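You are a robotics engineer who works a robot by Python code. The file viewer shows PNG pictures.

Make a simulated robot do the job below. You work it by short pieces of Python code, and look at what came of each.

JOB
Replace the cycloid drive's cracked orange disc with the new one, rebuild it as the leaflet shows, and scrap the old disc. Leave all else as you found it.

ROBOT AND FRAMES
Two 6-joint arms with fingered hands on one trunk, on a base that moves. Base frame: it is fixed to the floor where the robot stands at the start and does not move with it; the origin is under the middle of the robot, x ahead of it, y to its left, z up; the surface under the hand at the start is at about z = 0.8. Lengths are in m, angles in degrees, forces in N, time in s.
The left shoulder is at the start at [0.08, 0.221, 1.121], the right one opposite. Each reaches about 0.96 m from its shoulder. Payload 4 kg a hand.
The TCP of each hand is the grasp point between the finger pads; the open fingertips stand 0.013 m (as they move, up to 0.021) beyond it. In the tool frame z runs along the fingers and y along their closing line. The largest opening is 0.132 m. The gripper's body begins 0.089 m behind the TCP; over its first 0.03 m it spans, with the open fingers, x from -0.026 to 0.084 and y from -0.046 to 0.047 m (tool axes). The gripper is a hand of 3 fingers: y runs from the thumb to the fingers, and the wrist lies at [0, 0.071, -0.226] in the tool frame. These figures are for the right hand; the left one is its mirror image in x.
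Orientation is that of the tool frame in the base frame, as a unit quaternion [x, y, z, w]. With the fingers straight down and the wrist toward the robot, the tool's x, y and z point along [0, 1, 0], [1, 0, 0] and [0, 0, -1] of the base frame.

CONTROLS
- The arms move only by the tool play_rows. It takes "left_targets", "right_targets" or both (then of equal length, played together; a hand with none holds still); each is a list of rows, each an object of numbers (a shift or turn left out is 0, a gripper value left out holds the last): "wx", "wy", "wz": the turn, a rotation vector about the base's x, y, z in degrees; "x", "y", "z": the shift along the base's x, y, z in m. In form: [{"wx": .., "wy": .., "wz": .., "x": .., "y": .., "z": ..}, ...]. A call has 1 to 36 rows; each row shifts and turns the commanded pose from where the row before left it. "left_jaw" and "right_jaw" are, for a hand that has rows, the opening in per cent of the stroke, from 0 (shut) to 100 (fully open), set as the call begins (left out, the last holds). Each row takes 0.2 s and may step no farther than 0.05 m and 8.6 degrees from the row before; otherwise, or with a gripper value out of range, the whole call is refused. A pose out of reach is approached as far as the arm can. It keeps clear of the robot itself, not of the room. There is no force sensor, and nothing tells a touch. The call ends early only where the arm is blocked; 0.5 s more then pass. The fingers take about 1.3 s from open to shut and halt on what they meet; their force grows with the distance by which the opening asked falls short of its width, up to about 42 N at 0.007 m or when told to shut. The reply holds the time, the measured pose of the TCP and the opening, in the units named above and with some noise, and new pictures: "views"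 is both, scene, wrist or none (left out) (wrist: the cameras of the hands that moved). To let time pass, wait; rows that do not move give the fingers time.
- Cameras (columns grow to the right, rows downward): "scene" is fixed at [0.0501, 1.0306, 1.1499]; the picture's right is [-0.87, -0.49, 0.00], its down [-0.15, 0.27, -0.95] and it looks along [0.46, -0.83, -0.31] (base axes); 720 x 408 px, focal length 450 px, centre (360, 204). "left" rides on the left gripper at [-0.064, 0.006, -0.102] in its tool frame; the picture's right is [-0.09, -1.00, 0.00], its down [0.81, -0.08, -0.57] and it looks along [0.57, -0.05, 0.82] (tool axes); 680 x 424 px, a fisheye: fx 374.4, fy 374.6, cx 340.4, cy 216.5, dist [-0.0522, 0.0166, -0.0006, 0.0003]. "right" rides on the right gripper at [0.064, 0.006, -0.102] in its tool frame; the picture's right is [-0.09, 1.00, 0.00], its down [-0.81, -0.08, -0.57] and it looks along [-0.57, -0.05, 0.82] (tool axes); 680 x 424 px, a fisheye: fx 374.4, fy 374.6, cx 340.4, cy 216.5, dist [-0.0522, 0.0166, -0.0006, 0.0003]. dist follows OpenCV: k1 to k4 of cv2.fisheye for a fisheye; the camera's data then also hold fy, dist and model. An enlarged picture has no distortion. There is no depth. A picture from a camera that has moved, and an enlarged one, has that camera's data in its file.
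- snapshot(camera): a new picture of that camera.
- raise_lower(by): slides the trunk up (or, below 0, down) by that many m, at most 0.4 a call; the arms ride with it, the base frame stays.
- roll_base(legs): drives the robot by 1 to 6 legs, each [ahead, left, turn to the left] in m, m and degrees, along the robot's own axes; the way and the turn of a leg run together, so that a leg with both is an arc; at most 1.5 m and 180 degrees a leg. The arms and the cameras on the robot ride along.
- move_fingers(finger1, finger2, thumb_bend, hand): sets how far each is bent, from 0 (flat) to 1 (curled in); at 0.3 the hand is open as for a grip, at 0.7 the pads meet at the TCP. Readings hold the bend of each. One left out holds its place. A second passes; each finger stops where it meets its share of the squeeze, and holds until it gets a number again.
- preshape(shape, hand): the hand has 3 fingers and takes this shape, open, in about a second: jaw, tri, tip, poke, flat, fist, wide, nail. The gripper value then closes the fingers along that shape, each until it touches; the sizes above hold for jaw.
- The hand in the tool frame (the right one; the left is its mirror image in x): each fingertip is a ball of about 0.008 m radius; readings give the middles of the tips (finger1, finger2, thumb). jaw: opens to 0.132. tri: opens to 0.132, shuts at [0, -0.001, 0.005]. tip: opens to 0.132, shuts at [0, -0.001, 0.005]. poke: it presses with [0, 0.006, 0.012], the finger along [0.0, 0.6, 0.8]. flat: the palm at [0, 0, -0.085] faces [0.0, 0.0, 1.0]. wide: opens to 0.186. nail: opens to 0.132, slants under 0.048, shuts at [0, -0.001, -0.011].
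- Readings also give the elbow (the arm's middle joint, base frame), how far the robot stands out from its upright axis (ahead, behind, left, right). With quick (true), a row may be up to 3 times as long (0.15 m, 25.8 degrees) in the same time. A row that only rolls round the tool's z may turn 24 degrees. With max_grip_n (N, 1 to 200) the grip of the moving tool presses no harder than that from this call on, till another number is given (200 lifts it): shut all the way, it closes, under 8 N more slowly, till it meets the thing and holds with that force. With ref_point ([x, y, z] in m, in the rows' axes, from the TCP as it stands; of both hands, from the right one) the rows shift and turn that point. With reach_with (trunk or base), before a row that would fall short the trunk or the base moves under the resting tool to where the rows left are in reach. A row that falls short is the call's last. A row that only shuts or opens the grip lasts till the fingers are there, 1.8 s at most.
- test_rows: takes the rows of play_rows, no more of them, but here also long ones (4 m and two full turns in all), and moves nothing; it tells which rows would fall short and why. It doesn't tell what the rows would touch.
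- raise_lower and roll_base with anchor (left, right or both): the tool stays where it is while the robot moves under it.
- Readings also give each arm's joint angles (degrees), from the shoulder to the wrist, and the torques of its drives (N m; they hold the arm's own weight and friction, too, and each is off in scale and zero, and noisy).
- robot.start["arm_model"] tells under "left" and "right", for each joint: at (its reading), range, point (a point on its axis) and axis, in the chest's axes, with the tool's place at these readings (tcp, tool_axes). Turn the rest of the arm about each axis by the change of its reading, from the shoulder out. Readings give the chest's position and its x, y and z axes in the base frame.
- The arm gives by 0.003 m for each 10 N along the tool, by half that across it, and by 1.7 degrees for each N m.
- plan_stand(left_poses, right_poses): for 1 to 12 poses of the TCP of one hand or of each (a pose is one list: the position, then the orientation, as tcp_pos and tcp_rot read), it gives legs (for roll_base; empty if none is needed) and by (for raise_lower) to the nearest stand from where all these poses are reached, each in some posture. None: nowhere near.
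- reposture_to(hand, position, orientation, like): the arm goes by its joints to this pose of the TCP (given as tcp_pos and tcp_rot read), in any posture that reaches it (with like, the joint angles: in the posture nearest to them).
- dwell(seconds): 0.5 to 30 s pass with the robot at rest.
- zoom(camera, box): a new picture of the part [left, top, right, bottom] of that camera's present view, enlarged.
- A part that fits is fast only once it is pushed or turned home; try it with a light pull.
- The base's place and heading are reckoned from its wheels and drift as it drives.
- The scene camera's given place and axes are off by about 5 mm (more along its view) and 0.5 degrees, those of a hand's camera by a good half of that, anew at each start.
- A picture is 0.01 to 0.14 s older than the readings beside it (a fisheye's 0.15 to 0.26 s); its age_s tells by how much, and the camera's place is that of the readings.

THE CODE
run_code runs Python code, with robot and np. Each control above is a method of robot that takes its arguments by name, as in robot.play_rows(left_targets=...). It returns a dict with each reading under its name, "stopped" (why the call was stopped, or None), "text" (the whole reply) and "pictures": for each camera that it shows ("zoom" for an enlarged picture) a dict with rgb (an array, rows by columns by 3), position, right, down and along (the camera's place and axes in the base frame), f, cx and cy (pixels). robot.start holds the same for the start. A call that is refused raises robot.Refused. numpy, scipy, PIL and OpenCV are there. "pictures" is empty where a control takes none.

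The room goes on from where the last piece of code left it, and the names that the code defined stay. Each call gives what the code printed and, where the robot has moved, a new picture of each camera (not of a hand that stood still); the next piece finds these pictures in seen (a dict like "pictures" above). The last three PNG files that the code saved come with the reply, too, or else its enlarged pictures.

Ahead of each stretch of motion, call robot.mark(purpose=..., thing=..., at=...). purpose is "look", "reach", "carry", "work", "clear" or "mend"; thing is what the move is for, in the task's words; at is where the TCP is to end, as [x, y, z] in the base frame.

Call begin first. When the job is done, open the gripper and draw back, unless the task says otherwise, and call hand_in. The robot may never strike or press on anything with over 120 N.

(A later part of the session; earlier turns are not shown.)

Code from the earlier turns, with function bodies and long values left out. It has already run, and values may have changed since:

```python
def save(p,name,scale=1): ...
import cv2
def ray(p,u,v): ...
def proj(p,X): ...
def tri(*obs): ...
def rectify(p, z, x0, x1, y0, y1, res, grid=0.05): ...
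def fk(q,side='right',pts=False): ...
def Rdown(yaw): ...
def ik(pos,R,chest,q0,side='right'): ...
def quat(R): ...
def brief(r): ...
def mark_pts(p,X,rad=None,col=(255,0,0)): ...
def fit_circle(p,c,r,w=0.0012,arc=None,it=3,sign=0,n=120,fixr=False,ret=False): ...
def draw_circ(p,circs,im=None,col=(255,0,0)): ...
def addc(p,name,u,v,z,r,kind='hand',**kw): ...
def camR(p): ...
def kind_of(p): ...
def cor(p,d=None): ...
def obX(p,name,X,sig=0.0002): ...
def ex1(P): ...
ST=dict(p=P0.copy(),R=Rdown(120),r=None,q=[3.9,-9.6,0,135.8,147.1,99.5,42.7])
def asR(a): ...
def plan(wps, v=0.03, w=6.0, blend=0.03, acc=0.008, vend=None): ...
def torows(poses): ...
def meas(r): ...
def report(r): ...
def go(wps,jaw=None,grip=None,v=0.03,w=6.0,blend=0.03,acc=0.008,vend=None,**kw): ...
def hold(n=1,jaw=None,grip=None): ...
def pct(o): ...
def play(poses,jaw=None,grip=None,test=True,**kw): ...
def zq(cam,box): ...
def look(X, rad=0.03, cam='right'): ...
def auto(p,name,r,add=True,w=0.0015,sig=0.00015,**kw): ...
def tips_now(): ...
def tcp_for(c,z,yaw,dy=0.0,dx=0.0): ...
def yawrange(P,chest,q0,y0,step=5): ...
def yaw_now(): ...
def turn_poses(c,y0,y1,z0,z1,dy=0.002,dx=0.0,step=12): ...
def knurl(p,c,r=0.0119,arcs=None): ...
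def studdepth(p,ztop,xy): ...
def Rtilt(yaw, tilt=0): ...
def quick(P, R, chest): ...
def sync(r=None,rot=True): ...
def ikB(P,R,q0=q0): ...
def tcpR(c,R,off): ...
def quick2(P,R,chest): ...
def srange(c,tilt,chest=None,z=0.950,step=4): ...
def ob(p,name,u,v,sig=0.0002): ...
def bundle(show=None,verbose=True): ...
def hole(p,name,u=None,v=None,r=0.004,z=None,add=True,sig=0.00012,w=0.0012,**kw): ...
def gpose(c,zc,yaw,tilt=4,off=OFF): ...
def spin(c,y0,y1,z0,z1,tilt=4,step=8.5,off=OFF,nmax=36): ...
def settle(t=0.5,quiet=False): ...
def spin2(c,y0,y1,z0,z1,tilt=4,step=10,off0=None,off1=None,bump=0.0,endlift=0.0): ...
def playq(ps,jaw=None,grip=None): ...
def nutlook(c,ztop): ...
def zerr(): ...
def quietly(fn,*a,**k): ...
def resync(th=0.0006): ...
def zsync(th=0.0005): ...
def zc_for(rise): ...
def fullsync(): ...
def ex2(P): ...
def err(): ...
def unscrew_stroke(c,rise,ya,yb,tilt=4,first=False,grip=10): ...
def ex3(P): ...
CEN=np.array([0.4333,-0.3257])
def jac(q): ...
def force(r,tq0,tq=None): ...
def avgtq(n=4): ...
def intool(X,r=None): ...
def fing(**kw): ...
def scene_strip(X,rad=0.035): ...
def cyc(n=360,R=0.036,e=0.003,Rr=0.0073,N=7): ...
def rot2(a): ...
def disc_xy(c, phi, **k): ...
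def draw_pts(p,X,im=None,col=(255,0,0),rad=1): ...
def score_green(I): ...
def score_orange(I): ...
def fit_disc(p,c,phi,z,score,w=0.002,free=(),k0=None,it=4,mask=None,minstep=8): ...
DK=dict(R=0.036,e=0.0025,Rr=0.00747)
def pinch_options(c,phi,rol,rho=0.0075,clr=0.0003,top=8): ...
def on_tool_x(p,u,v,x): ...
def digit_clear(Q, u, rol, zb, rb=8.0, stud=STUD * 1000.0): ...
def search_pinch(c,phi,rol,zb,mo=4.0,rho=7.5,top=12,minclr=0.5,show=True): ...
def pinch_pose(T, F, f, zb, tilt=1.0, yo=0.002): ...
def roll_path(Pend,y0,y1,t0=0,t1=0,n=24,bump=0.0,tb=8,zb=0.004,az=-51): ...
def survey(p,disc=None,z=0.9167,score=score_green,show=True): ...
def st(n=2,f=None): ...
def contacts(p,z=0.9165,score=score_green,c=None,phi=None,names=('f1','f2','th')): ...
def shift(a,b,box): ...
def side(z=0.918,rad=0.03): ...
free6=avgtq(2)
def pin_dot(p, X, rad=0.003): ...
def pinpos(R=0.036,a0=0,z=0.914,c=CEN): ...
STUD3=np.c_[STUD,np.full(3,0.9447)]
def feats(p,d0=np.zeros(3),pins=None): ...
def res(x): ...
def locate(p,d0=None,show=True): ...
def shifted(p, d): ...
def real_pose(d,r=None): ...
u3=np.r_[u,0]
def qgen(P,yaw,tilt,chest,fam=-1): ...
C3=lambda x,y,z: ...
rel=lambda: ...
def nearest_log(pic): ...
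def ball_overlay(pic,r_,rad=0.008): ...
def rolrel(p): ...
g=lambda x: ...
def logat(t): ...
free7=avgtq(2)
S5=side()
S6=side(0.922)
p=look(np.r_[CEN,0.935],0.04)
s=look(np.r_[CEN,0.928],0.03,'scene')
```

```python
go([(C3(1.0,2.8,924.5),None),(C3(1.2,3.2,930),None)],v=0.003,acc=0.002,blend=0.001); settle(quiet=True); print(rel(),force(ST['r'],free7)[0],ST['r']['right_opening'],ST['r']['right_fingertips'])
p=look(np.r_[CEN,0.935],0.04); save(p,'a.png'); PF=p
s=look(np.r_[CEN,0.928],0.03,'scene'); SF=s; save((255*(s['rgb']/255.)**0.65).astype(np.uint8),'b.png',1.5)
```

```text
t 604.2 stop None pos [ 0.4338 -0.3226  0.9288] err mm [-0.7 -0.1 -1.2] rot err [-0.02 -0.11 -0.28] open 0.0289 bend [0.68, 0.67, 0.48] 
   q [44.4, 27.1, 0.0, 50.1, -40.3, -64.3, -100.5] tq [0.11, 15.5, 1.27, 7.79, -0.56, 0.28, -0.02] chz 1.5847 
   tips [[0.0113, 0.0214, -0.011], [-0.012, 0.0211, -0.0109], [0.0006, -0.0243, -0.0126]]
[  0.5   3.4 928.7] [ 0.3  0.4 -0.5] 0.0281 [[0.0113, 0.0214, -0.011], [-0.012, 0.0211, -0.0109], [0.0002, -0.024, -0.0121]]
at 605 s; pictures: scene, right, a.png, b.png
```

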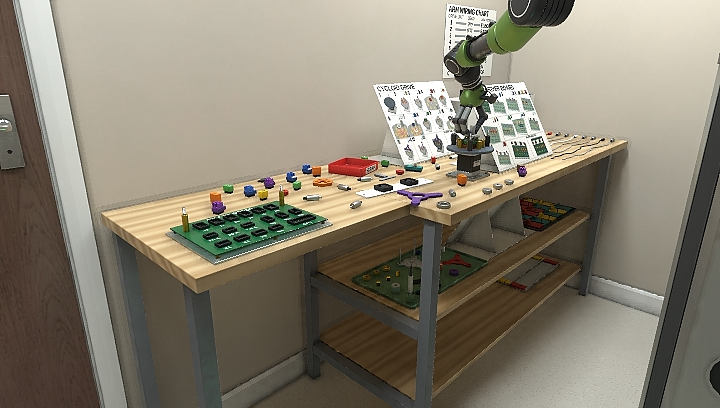

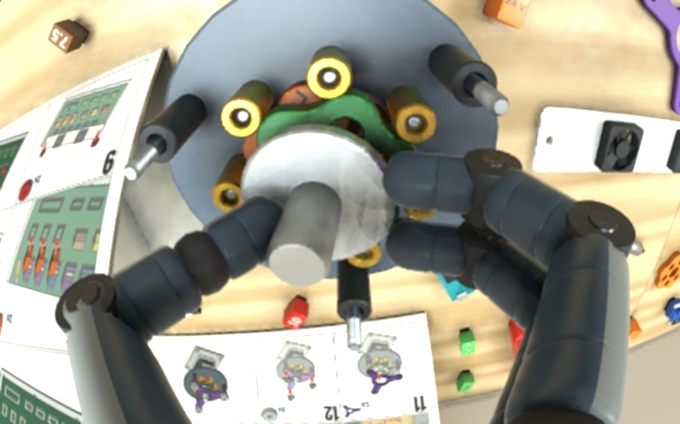

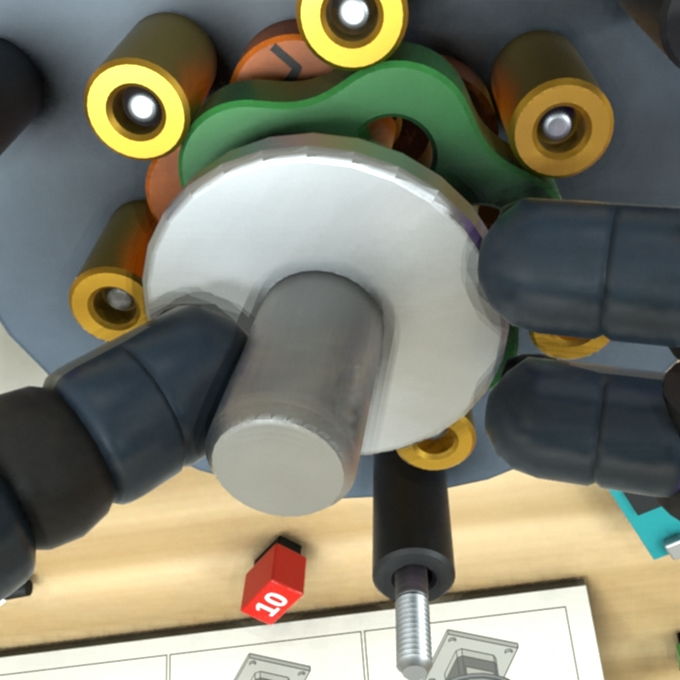

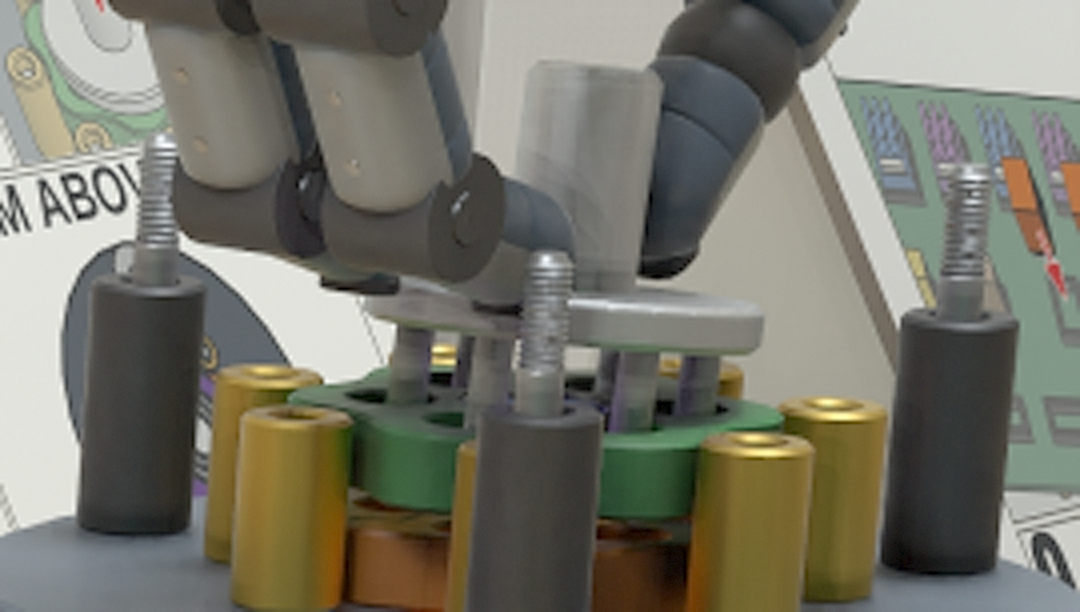

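```python
def same_zoom(p0,cam='right'):
    return None
box=[240,130,420,300]
a0=zq('right',box); settle(1.5,quiet=True); a1=zq('right',box)
print(ST['r']['right_opening'],ST['r']['right_fingertips'],force(ST['r'],free7)[0])
def shift(a,b,rect):
    x0,y0,x1,y1=rect; A=cv2.cvtColor(a['rgb'],cv2.COLOR_RGB2GRAY).astype(np.float32); B=cv2.cvtColor(b['rgb'],cv2.COLOR_RGB2GRAY).astype(np.float32)
    m=cv2.matchTemplate(B[max(y0-40,0):y1+40,max(x0-40,0):x1+40],A[y0:y1,x0:x1],cv2.TM_CCOEFF_NORMED); j,i=np.unravel_index(m.argmax(),m.shape)
    return i-(x0-max(x0-40,0)),j-(y0-max(y0-40,0)),round(float(m.max()),3)
print(a0['rgb'].shape,a0['f'],shift(a0,a1,(110,400,370,590)),shift(a0,a1,(150,30,480,150)))
save(np.hstack([a0['rgb'],a1['rgb']]),'a.png')
s=look(np.r_[CEN,0.928],0.03,'scene'); save((255*(s['rgb']/255.)**0.65).astype(np.uint8),'b.png',1.5)
```

```text
0.0281 [[0.0113, 0.0214, -0.011], [-0.012, 0.0211, -0.0109], [0.0002, -0.024, -0.0121]] [ 0.4  0.2 -0.9]
(680, 680, 3) 1351.7 (0, 0, 0.995) (0, 0, 0.998)
at 606 s; pictures: scene, a.png, b.png
```

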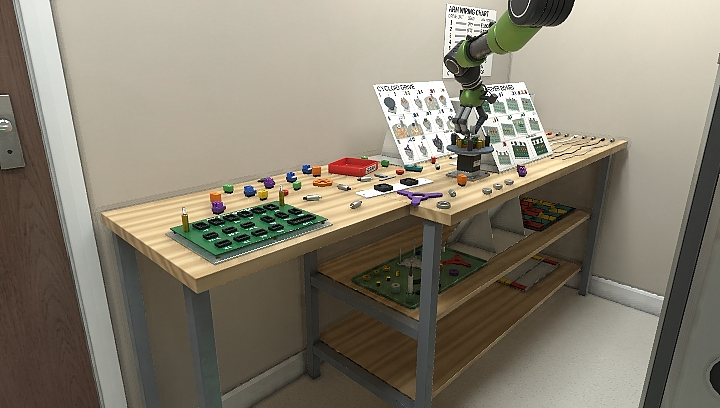

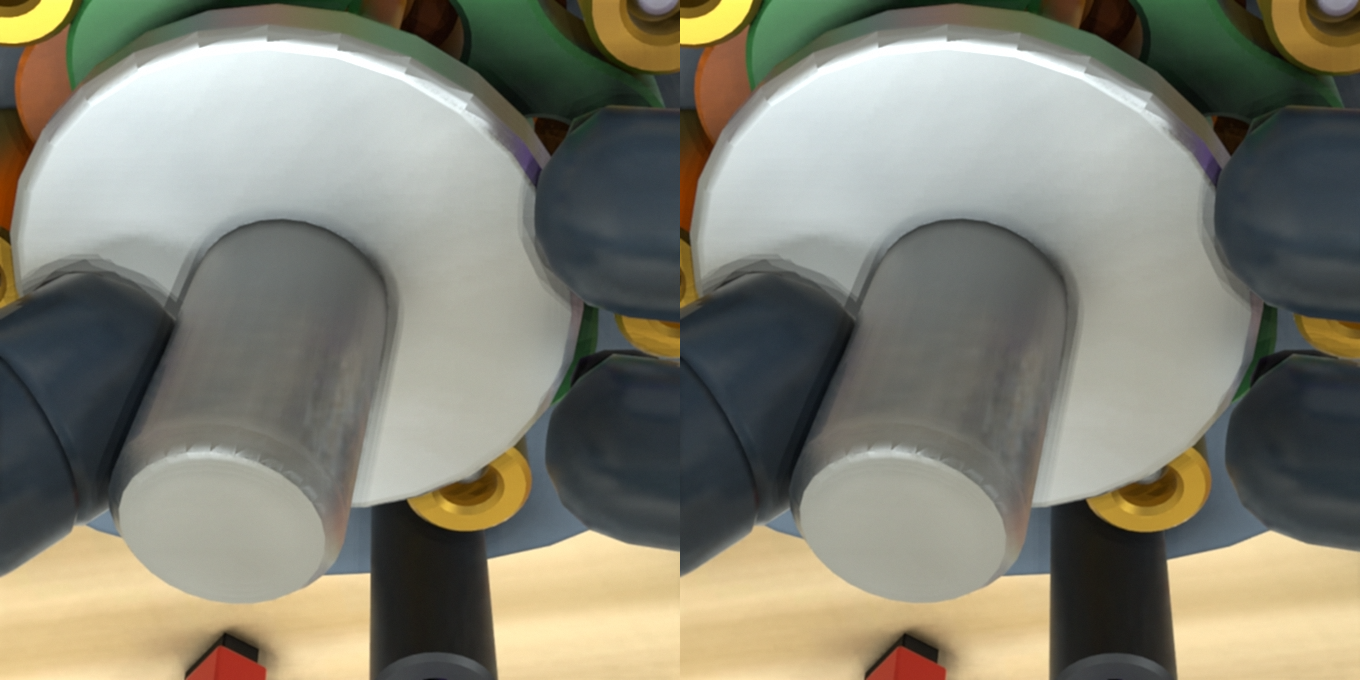

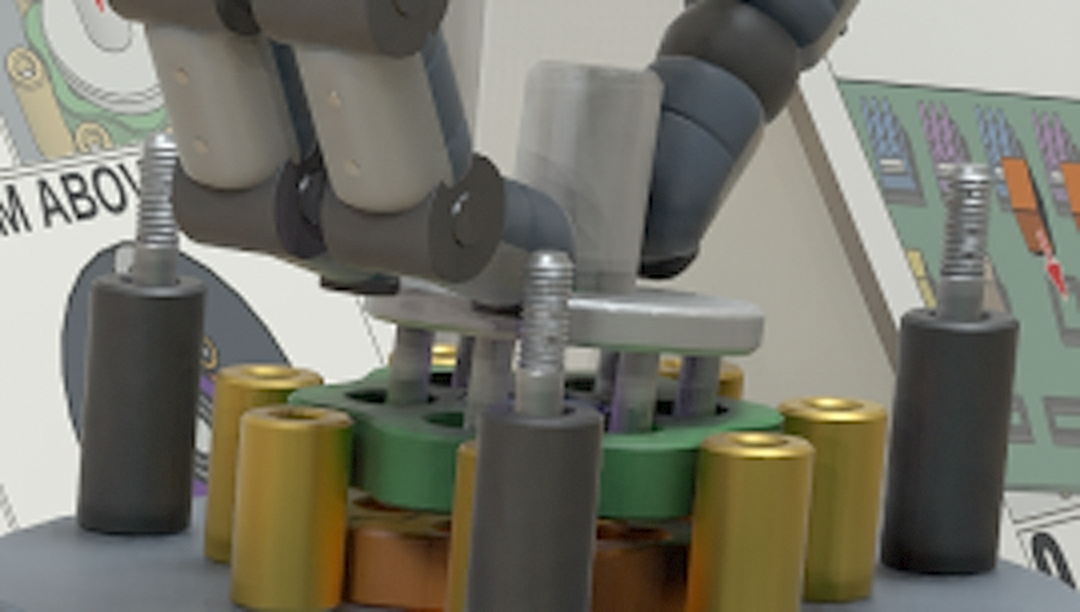

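```python
robot.mark(purpose='carry',thing='output flange',at=[0.362,-0.085,0.832])
go([(C3(1.0,2.6,948),None)],v=0.004,acc=0.002); settle(quiet=True); print(rel(),force(ST['r'],free7)[0],ST['r']['right_opening'])
a2=zq('right',box); print(shift(a0,a2,(110,400,370,590)),shift(a0,a2,(200,60,440,200)))
save(np.hstack([a0['rgb'],a2['rgb']]),'a.png')
s=look(np.r_[CEN,0.932],0.032,'scene'); save((255*(s['rgb']/255.)**0.65).astype(np.uint8),'b.png',1.5)
```

```text
t 608.2 stop None pos [ 0.434  -0.3241  0.9472] err mm [-0.3 -1.  -0.8] rot err [-0.02 -0.11 -0.28] open 0.0053 bend [0.74, 0.74, 0.55] 
   q [44.5, 26.0, 0.0, 55.1, -39.2, -67.3, -103.4] tq [0.16, 15.29, 1.44, 7.35, -0.54, 0.33, 0.14] chz 1.5847 
   tips [[0.0122, 0.0074, -0.0106], [-0.0116, 0.0099, -0.0109], [0.0001, -0.0134, -0.012]]
[  0.7   1.6 947.1] [-0.2 -0.2  0.4] 0.0
(40, 22, 0.5) (40, -40, 0.612)
at 609 s; pictures: scene, right, a.png, b.png
```

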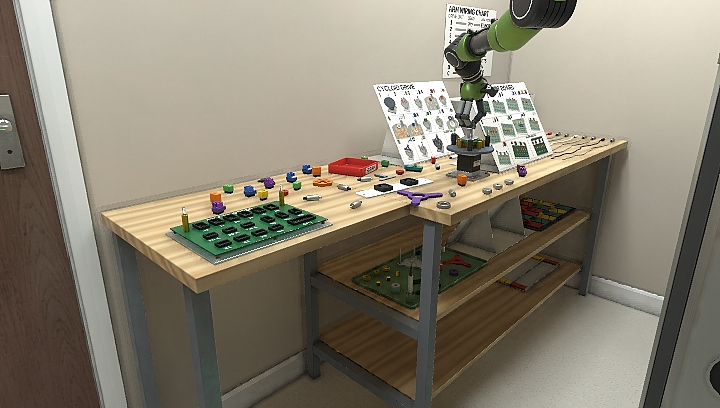

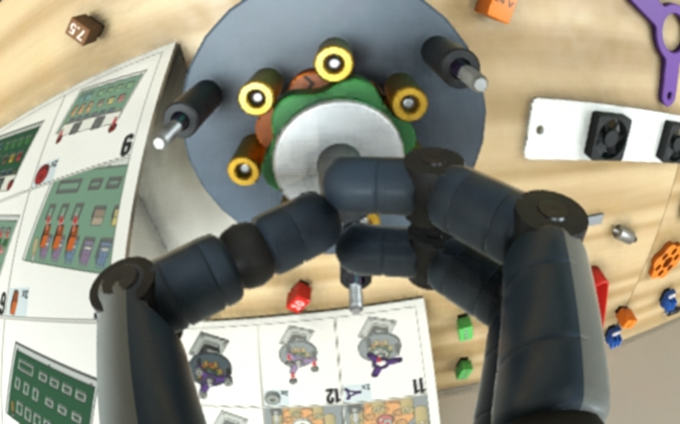

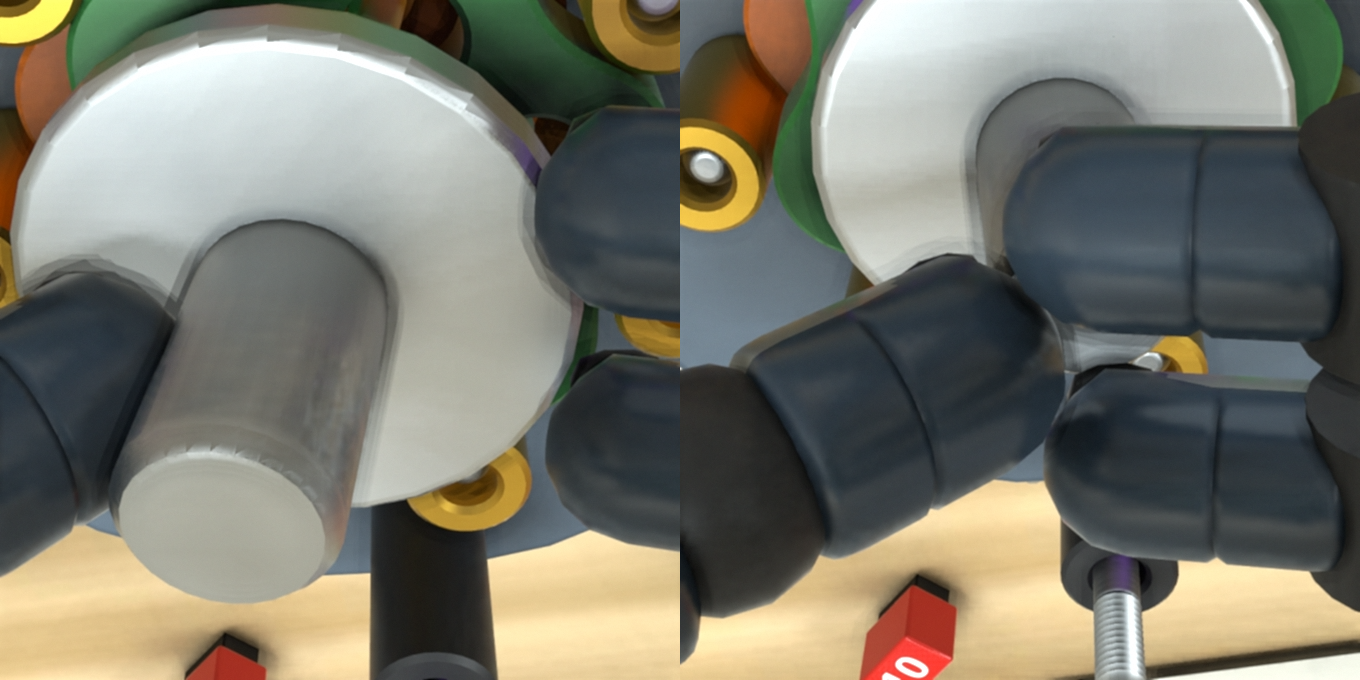

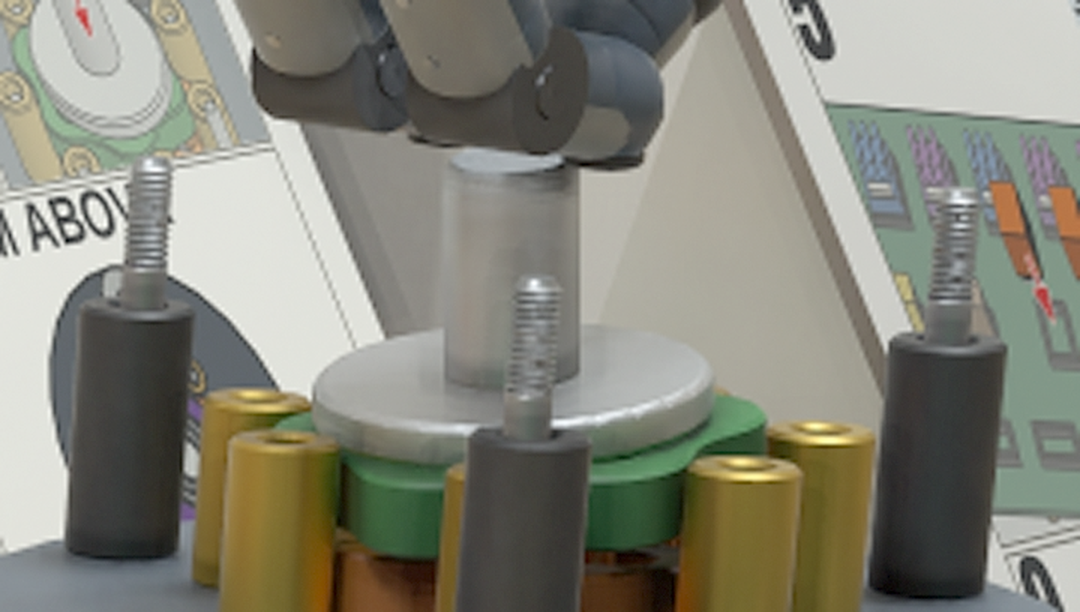

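```python
robot.mark(purpose='mend',thing='output flange',at=C3(1.7,2.0,915).tolist())
ps=[(ST['p'].copy(),ST['R'])]*2+plan([(C3(1.0,2.6,958),None),(C3(1.7,2.2,968),Rtilt(49.5,-0.3))],v=0.012,w=6,acc=0.004,blend=0.004)
play(ps,jaw=pct(0.04))
r=robot.preshape(shape='jaw',hand='right'); ST['r']=r
p=look(np.r_[CEN,0.917],0.06); d=locate(p); save(p,'a.png'); q=shifted(p,d)
c,rr,inl=fit_circle(q,[CEN[0]+0.001,CEN[1]+0.001,0.9233],0.024,w=0.002); print('flange',((c[:2]-CEN)*1e3).round(1),rr,inl)
x,n,inl,E,B=fit_disc(q,CEN+[0.0007,0.002],110,0.9167,score_green,w=0.002,k0=DK); print('green',(x[:2]-CEN*1e3).round(1),x[2].round(1),n,inl)
save(side(),'b.png',1.3)
```

```text
t 611.8 stop None pos [ 0.4342 -0.3236  0.9678] err mm [-0.8 -0.1 -0.2] rot err [-0.24 -0.14 -0.21] open 0.0398 bend [0.62, 0.62, 0.48] 
   q [43.7, 30.4, 0.0, 51.3, -40.8, -81.3, -86.9] tq [-0.41, 15.4, 1.41, 7.42, -0.55, 0.05, 0.08] chz 1.5847 
   tips [[0.0123, 0.0285, -0.0103], [-0.012, 0.0279, -0.0116], [0.0, -0.0288, -0.0112]]
locate [-1.2   0.87  0.51] ['p0', 'p1', 'p2', 'p3', 'p4', 'p5', 'p6', 's0', 's1', 's2'] rms 0.06
flange [1.5 1.4] 0.024135689649175802 0.6583333333333333
green [0.7 1.9] 109.0 291 0.7457044673539519
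at 613 s; pictures: scene, right, a.png, b.png
```

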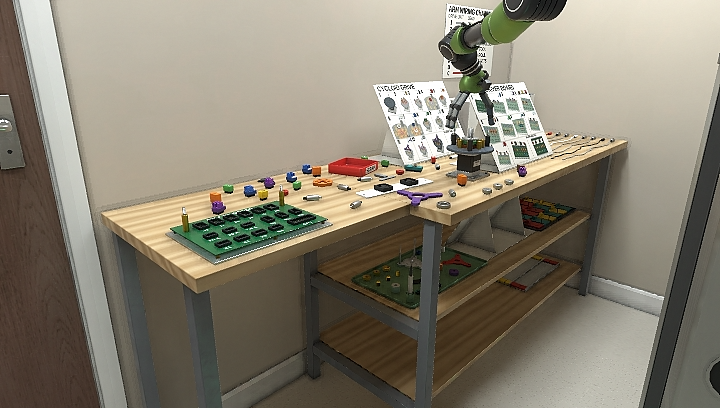

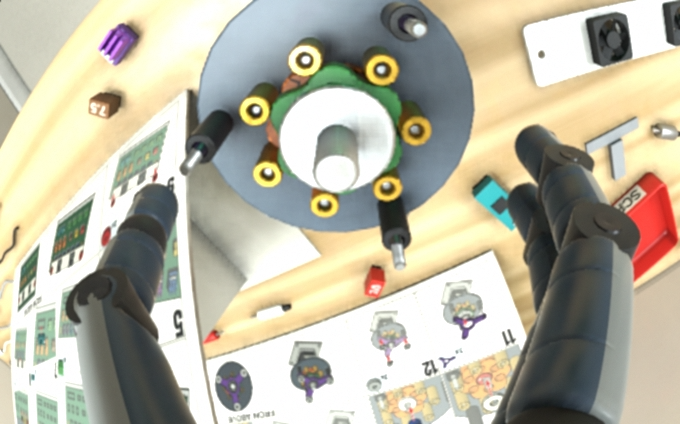

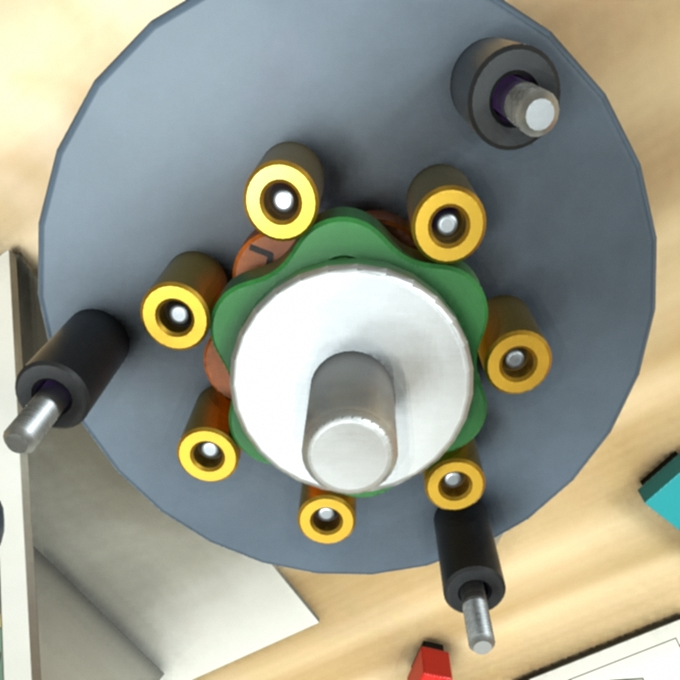

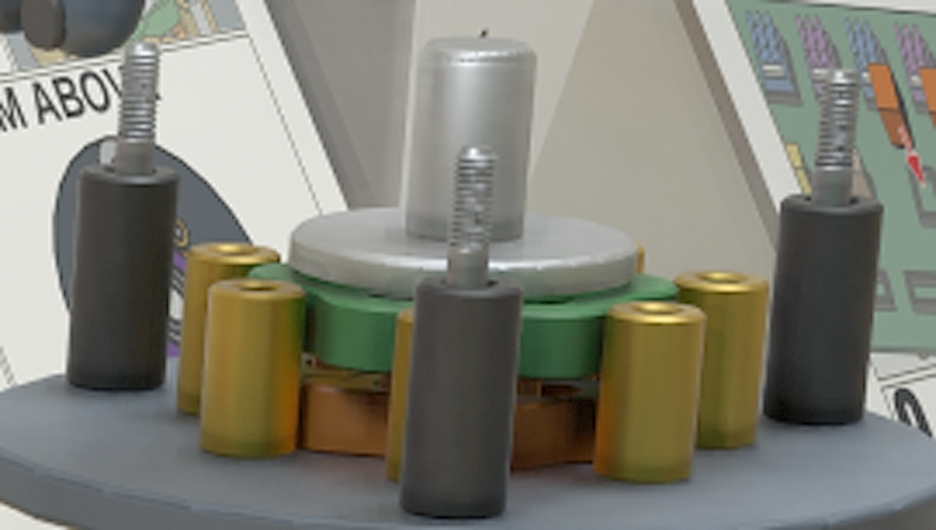

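```python
robot.mark(purpose='reach',thing='output flange',at=C3(1.7,2.0,915).tolist())
ps=[(ST['p'].copy(),ST['R'])]*3+plan([(C3(1.7,2.2,915.4),Rtilt(49.5,-0.5))],v=0.012,acc=0.004,vend=0.002)
play(ps,jaw=pct(0.066),grip=12); settle(quiet=True); print(rel(),force(ST['r'],free6)[0])
p=look(np.r_[CEN,0.917],0.055); d=locate(p); print('tips rel',((tips_now()-np.r_[CEN,0]-d)*1e3).round(1)); save(p,'a.png')
save(side(),'b.png')
```

```text
t 616.8 stop None pos [ 0.4361 -0.324   0.9147] err mm [ 1.1 -0.5 -0.7] rot err [-0.16 -0.13 -0.25] open 0.0656 bend [0.5, 0.5, 0.5] 
   q [43.5, 36.9, 0.0, 30.3, -43.4, -70.7, -76.7] tq [1.49, 15.19, 1.26, 6.19, -0.81, -0.12, 0.13] chz 1.5846 
   tips [[0.0114, 0.0414, 0.0048], [-0.0115, 0.0421, 0.0052], [-0.0002, -0.0416, 0.004]]
[  2.8   1.8 914.6] [2.3 1.6 2.5]
locate [-0.21  0.37  0.01] ['p0', 'p1', 'p2', 'p3', 'p4', 'p6', 's0', 's1'] rms 0.04
tips rel [[ 21.4  40.2 909.3]
 [ 39.2  25.8 909. ]
 [-24.5 -30.8 911.2]]
at 617 s; pictures: scene, right, a.png, b.png
```

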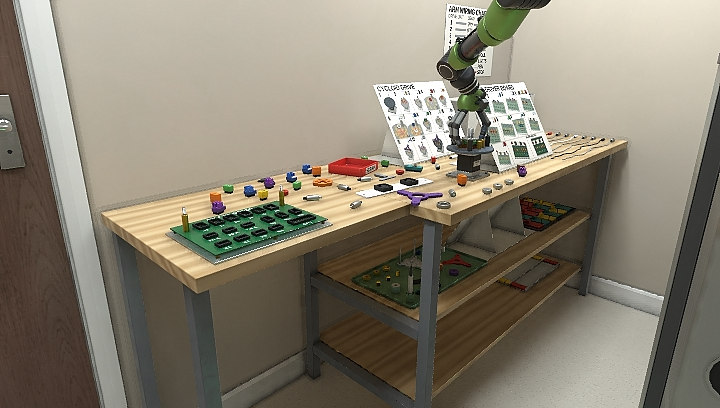

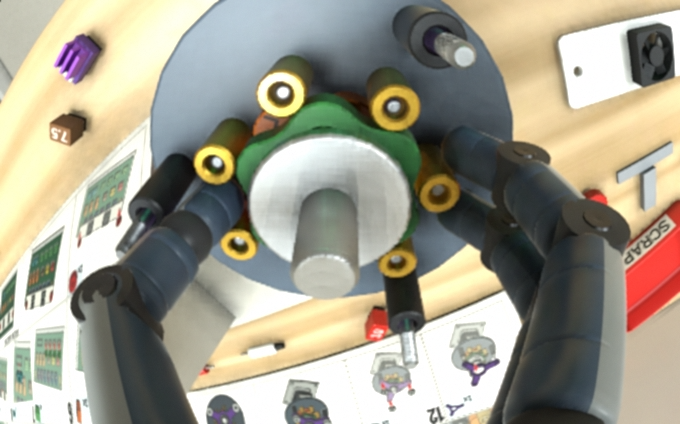

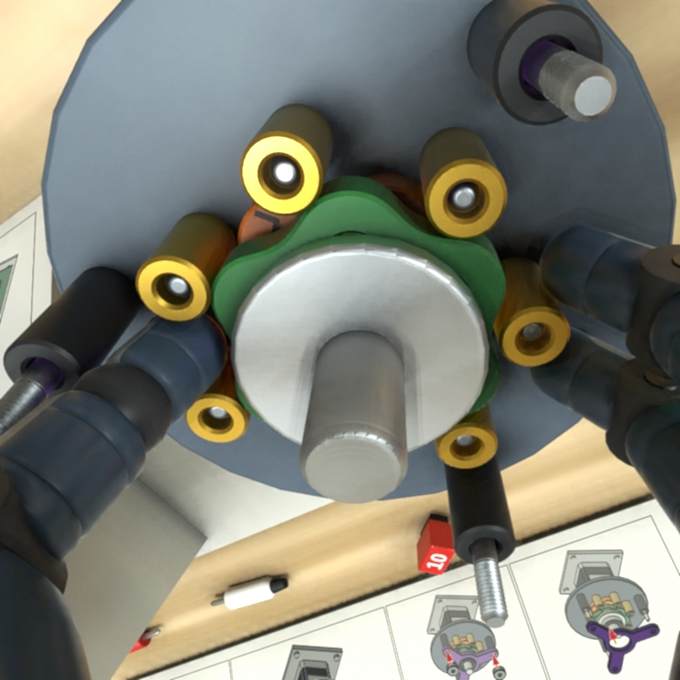

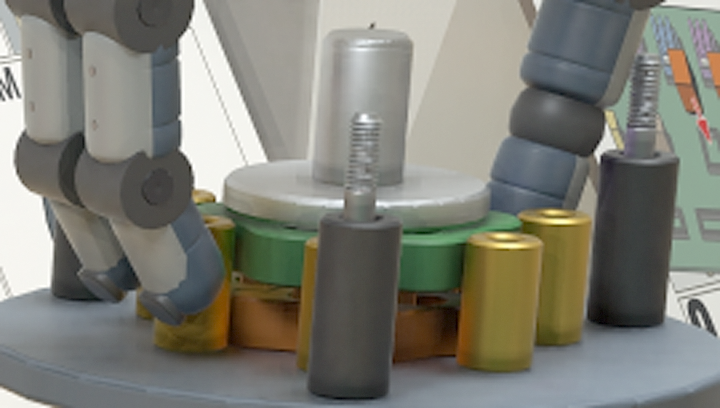

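```python
play([(C3(0.9,2.8,915.4),ST['R'])],test=False); hold(1,jaw=0,grip=12); settle(quiet=True); print(rel(),force(ST['r'],free6)[0]); S7=side()
robot.mark(purpose='carry',thing='output flange',at=[0.362,-0.085,0.82])
go([(C3(0.2,0.9,918.5),Rtilt(49.5,-1.0)),(C3(0.0,0.6,923.0),None)],v=0.002,acc=0.002,blend=0.001); settle(quiet=True); print(rel(),ST['r']['right_bend'],ST['r']['right_fingertips'],force(ST['r'],free6)[0])
p=look(np.r_[CEN,0.925],0.05); save(ball_overlay(p,ST['r']),'a.png')
save(np.vstack([S7,side(0.925)]),'b.png',1.2)
```

```text
t 617.9 stop None pos [ 0.4359 -0.3235  0.9149] err mm [ 1.7 -0.6 -0.5] rot err [-0.27 -0.09 -0.21] open 0.0659 bend [0.5, 0.5, 0.5] 
   q [43.4, 36.4, 0.0, 31.4, -43.3, -71.0, -77.1] tq [1.96, 15.57, 1.45, 6.28, -0.7, -0.42, -0.05] chz 1.5845 
   tips [[0.0114, 0.0414, 0.0048], [-0.0115, 0.0421, 0.0052], [-0.0002, -0.0423, 0.0039]]
t 621.1 stop None pos [ 0.4328 -0.3241  0.9148] err mm [-1.4 -1.2 -0.6] rot err [-0.33  0.06 -0.1 ] open 0.0506 bend [0.54, 0.51, 0.57] 
   q [43.5, 36.3, 0.0, 31.3, -43.5, -71.0, -77.1] tq [-1.35, 16.22, 1.32, 5.88, 0.31, 0.13, 0.04] chz 1.585 
   tips [[0.0112, 0.0347, 0.0051], [-0.0118, 0.0398, 0.0048], [-0.001, -0.0282, 0.0024]]
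[ -0.4   1.6 914.9] [-1.5 -2.3  2.1]
t 623.1 stop None pos [ 0.4331 -0.325   0.921 ] err mm [-0.2  0.1 -2. ] rot err [ 0.09 -0.16 -0.25] open 0.0493 bend [0.54, 0.51, 0.58] 
   q [43.7, 35.0, 0.0, 35.0, -43.0, -72.7, -78.8] tq [-0.43, 16.78, 1.36, 7.12, -0.4, -0.12, -0.06] chz 1.5858 
   tips [[0.0112, 0.0347, 0.0051], [-0.0122, 0.0393, 0.0046], [-0.0001, -0.0261, 0.0031]]
[ -0.3   0.6 921.2] [0.54, 0.51, 0.58] [[0.0112, 0.0347, 0.0051], [-0.0122, 0.0393, 0.0046], [-0.0001, -0.0261, 0.0031]] [ 0.2 -0.9 -1.2]
at 624 s; pictures: scene, right, a.png, b.png
```

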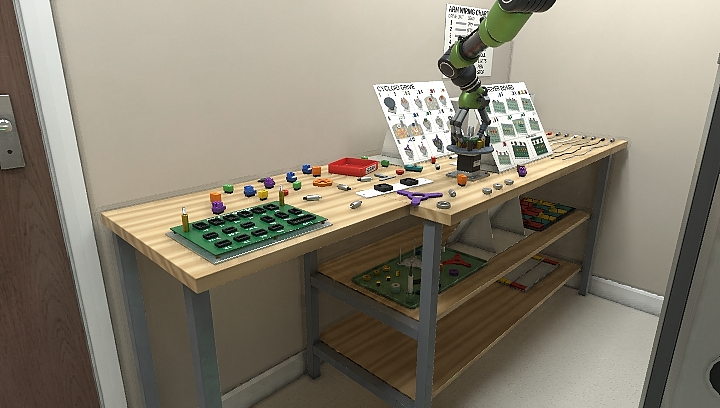

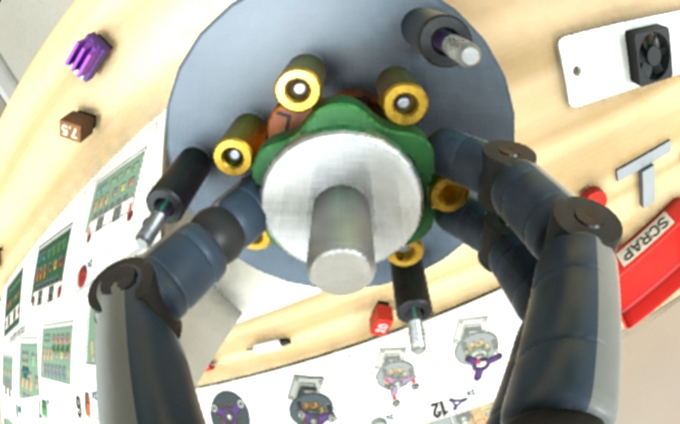

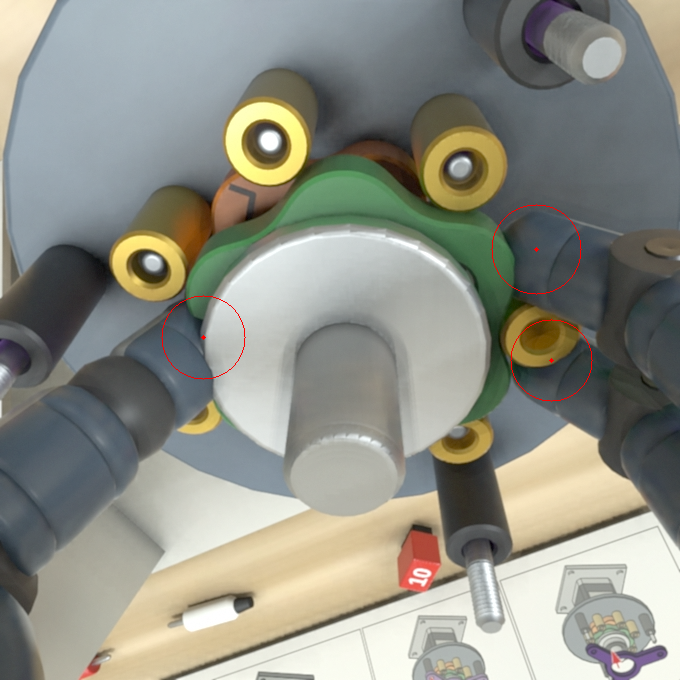

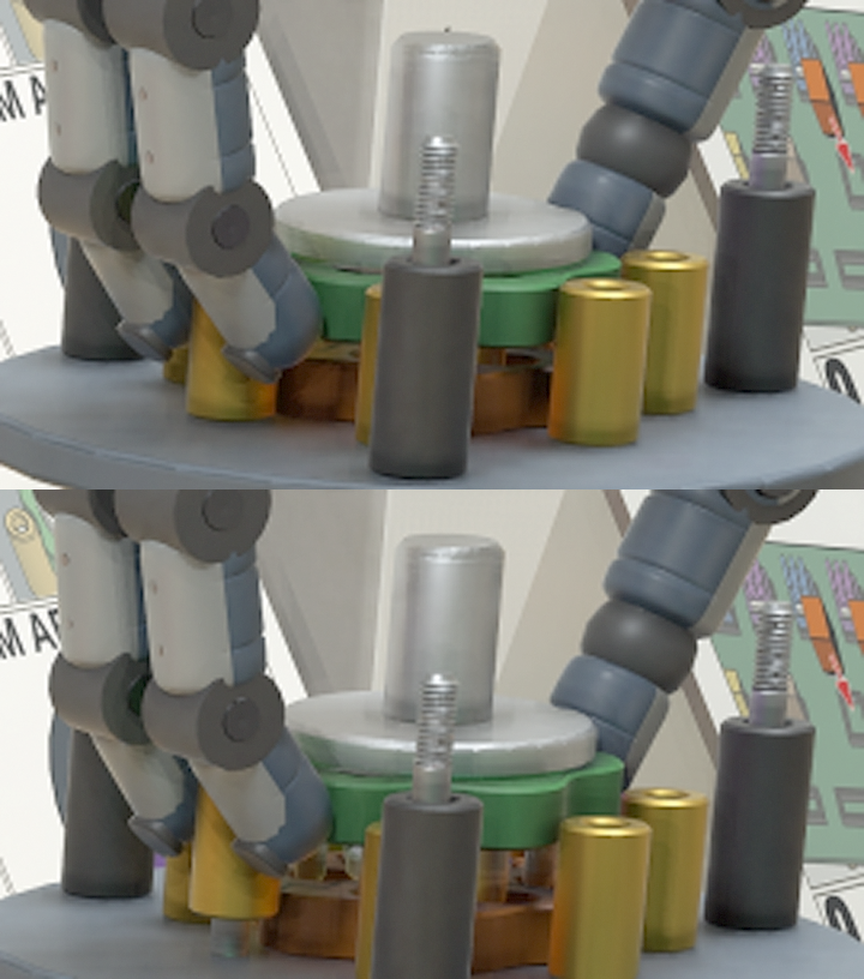

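```python
robot.mark(purpose='carry',thing='green disc with the output flange on it',at=[0.329,-0.158,0.82])
go([(C3(-0.2,0.6,930.0),None)],v=0.002,acc=0.002); settle(quiet=True); print(rel(),ST['r']['right_bend'],ST['r']['right_fingertips'],force(ST['r'],free6)[0])
p=look(np.r_[CEN,0.928],0.05); save(ball_overlay(p,ST['r']),'a.png'); G0=zq('right',[200,80,480,320])
S8=side(0.922); save(S8,'b.png',1.4)
```

```text
t 625.8 stop None pos [ 0.4332 -0.3258  0.9292] err mm [ 0.1 -0.7 -0.8] rot err [ 0.09 -0.16 -0.25] open 0.0472 bend [0.54, 0.51, 0.59] 
   q [43.7, 34.1, 0.0, 37.9, -42.7, -74.2, -80.3] tq [-1.19, 17.25, 1.45, 7.75, -0.12, 0.09, 0.03] chz 1.5858 
   tips [[0.0131, 0.0336, 0.0053], [-0.0122, 0.0393, 0.0046], [-0.0005, -0.0261, 0.0043]]
[  0.    0.  929.3] [0.55, 0.51, 0.59] [[0.0131, 0.0336, 0.0053], [-0.0122, 0.0393, 0.0046], [-0.0005, -0.0261, 0.0043]] [-0.6 -0.8 -0.9]
at 626 s; pictures: scene, right, a.png, b.png
```

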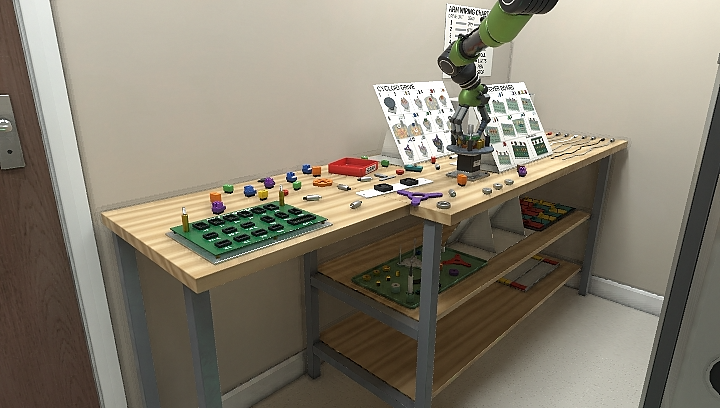

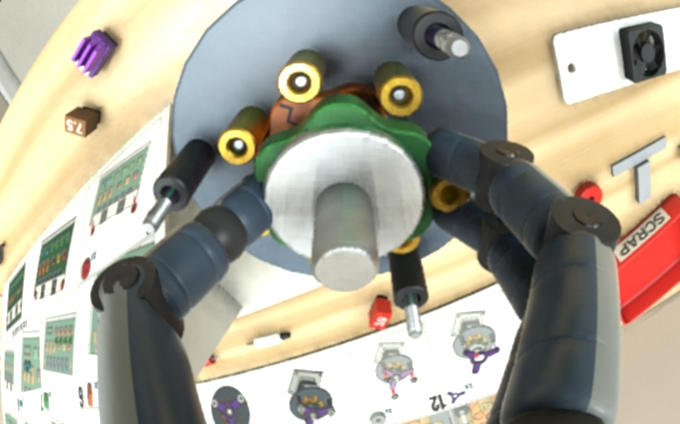

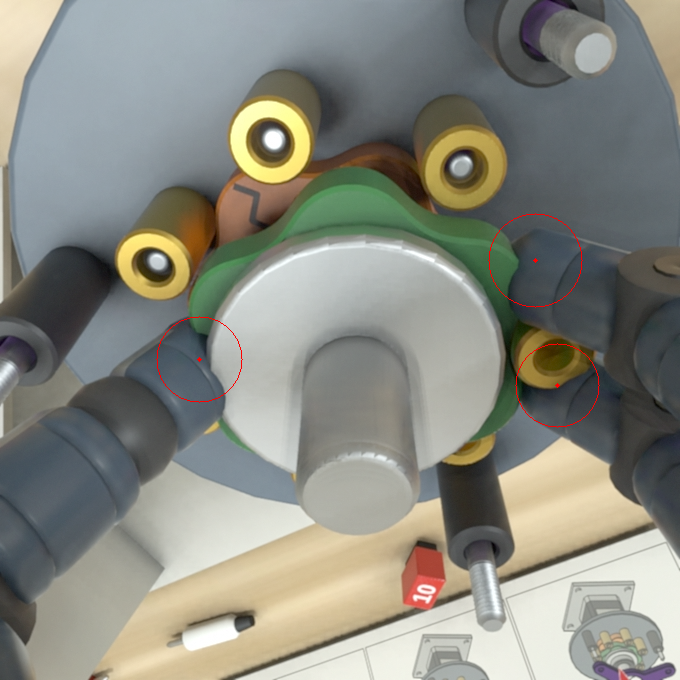

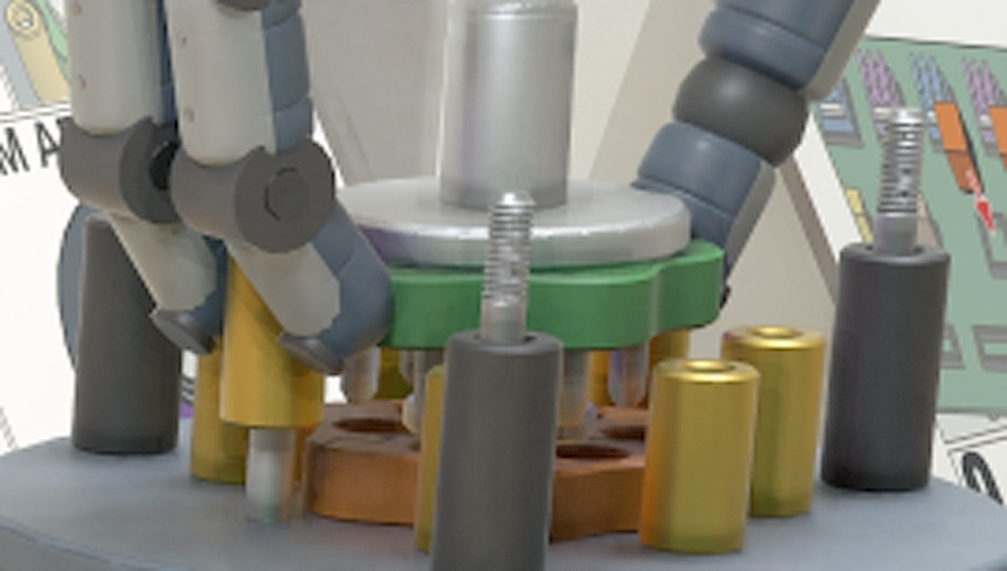

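```python
go([(C3(-0.2-5*u3[0],0.6-5*u3[1],929.5),None)],v=0.002,acc=0.0015); settle(quiet=True); print(rel(),ST['r']['right_bend'],ST['r']['right_fingertips'],force(ST['r'],free6)[0])
G1=zq('right',[200,80,480,320]); save(np.hstack([G0['rgb'],G1['rgb']]),'a.png')
S9=side(0.922); save(S9,'b.png',1.4)
```

```text
t 627.5 stop None pos [ 0.4327 -0.3278  0.9283] err mm [ 2.8  1.1 -1.2] rot err [ 0.15 -0.3  -0.1 ] open 0.0476 bend [0.54, 0.51, 0.59] 
   q [44.1, 34.1, 0.0, 38.0, -42.5, -73.8, -80.6] tq [1.92, 16.19, 1.27, 7.23, -1.11, -0.32, -0.12] chz 1.5853 
   tips [[0.0116, 0.035, 0.0054], [-0.0115, 0.0403, 0.0053], [-0.0005, -0.0261, 0.0043]]
[ -0.9  -2.3 928.3] [0.54, 0.51, 0.59] [[0.0116, 0.035, 0.0054], [-0.0115, 0.0403, 0.0053], [-0.0005, -0.0261, 0.0043]] [ 3.   1.7 -0.7]
at 628 s; pictures: scene, a.png, b.png
```

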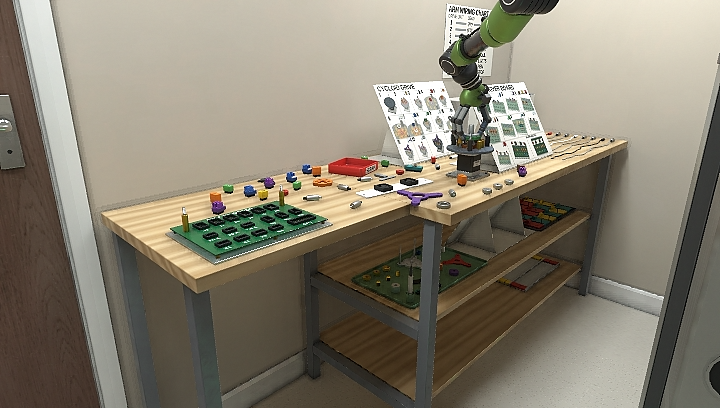

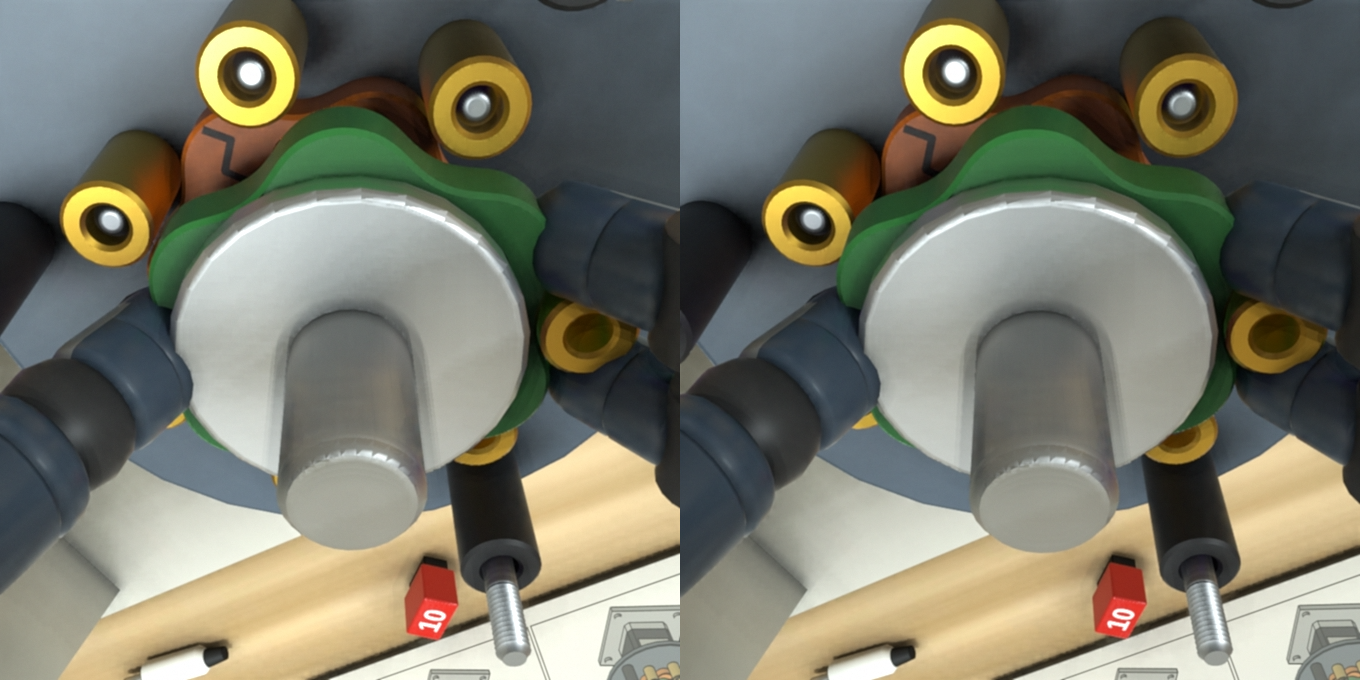

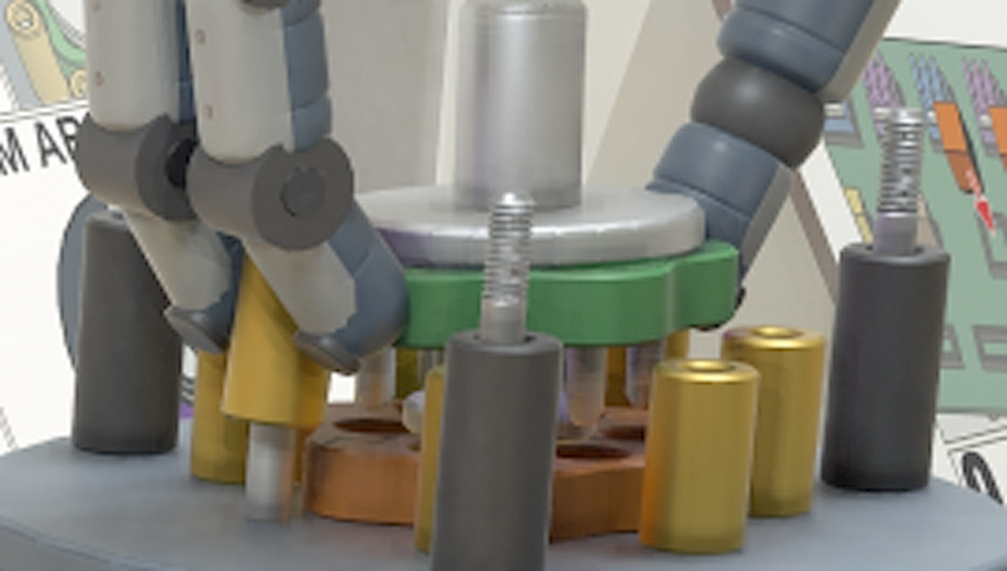

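```python
go([(C3(-0.2-9*u3[0],0.6-9*u3[1],929.7),None)],v=0.002,acc=0.0015); settle(quiet=True); print(rel(),ST['r']['right_bend'],ST['r']['right_fingertips'],force(ST['r'],free6)[0])
G2=zq('right',[200,80,480,320]); save(np.hstack([G1['rgb'],G2['rgb']]),'a.png')
S9=side(0.922); save(S9,'b.png',1.4)
```

```text
t 628.9 stop None pos [ 0.4298 -0.3306  0.9291] err mm [ 2.5  1.3 -0.6] rot err [ 0.01 -0.37 -0.1 ] open 0.0479 bend [0.53, 0.5, 0.6] 
   q [44.5, 34.0, 0.0, 38.1, -42.5, -73.6, -81.0] tq [3.56, 16.64, 1.51, 7.94, -2.02, -0.57, -0.11] chz 1.5851 
   tips [[0.0114, 0.0368, 0.0049], [-0.0115, 0.0423, 0.0053], [-0.0001, -0.0241, 0.0026]]
[ -3.7  -5.1 929.1] [0.53, 0.5, 0.6] [[0.0114, 0.0368, 0.0049], [-0.0115, 0.0423, 0.0053], [-0.0001, -0.0241, 0.0026]] [ 5.5  4.2 -1.5]
at 629 s; pictures: scene, a.png, b.png
```

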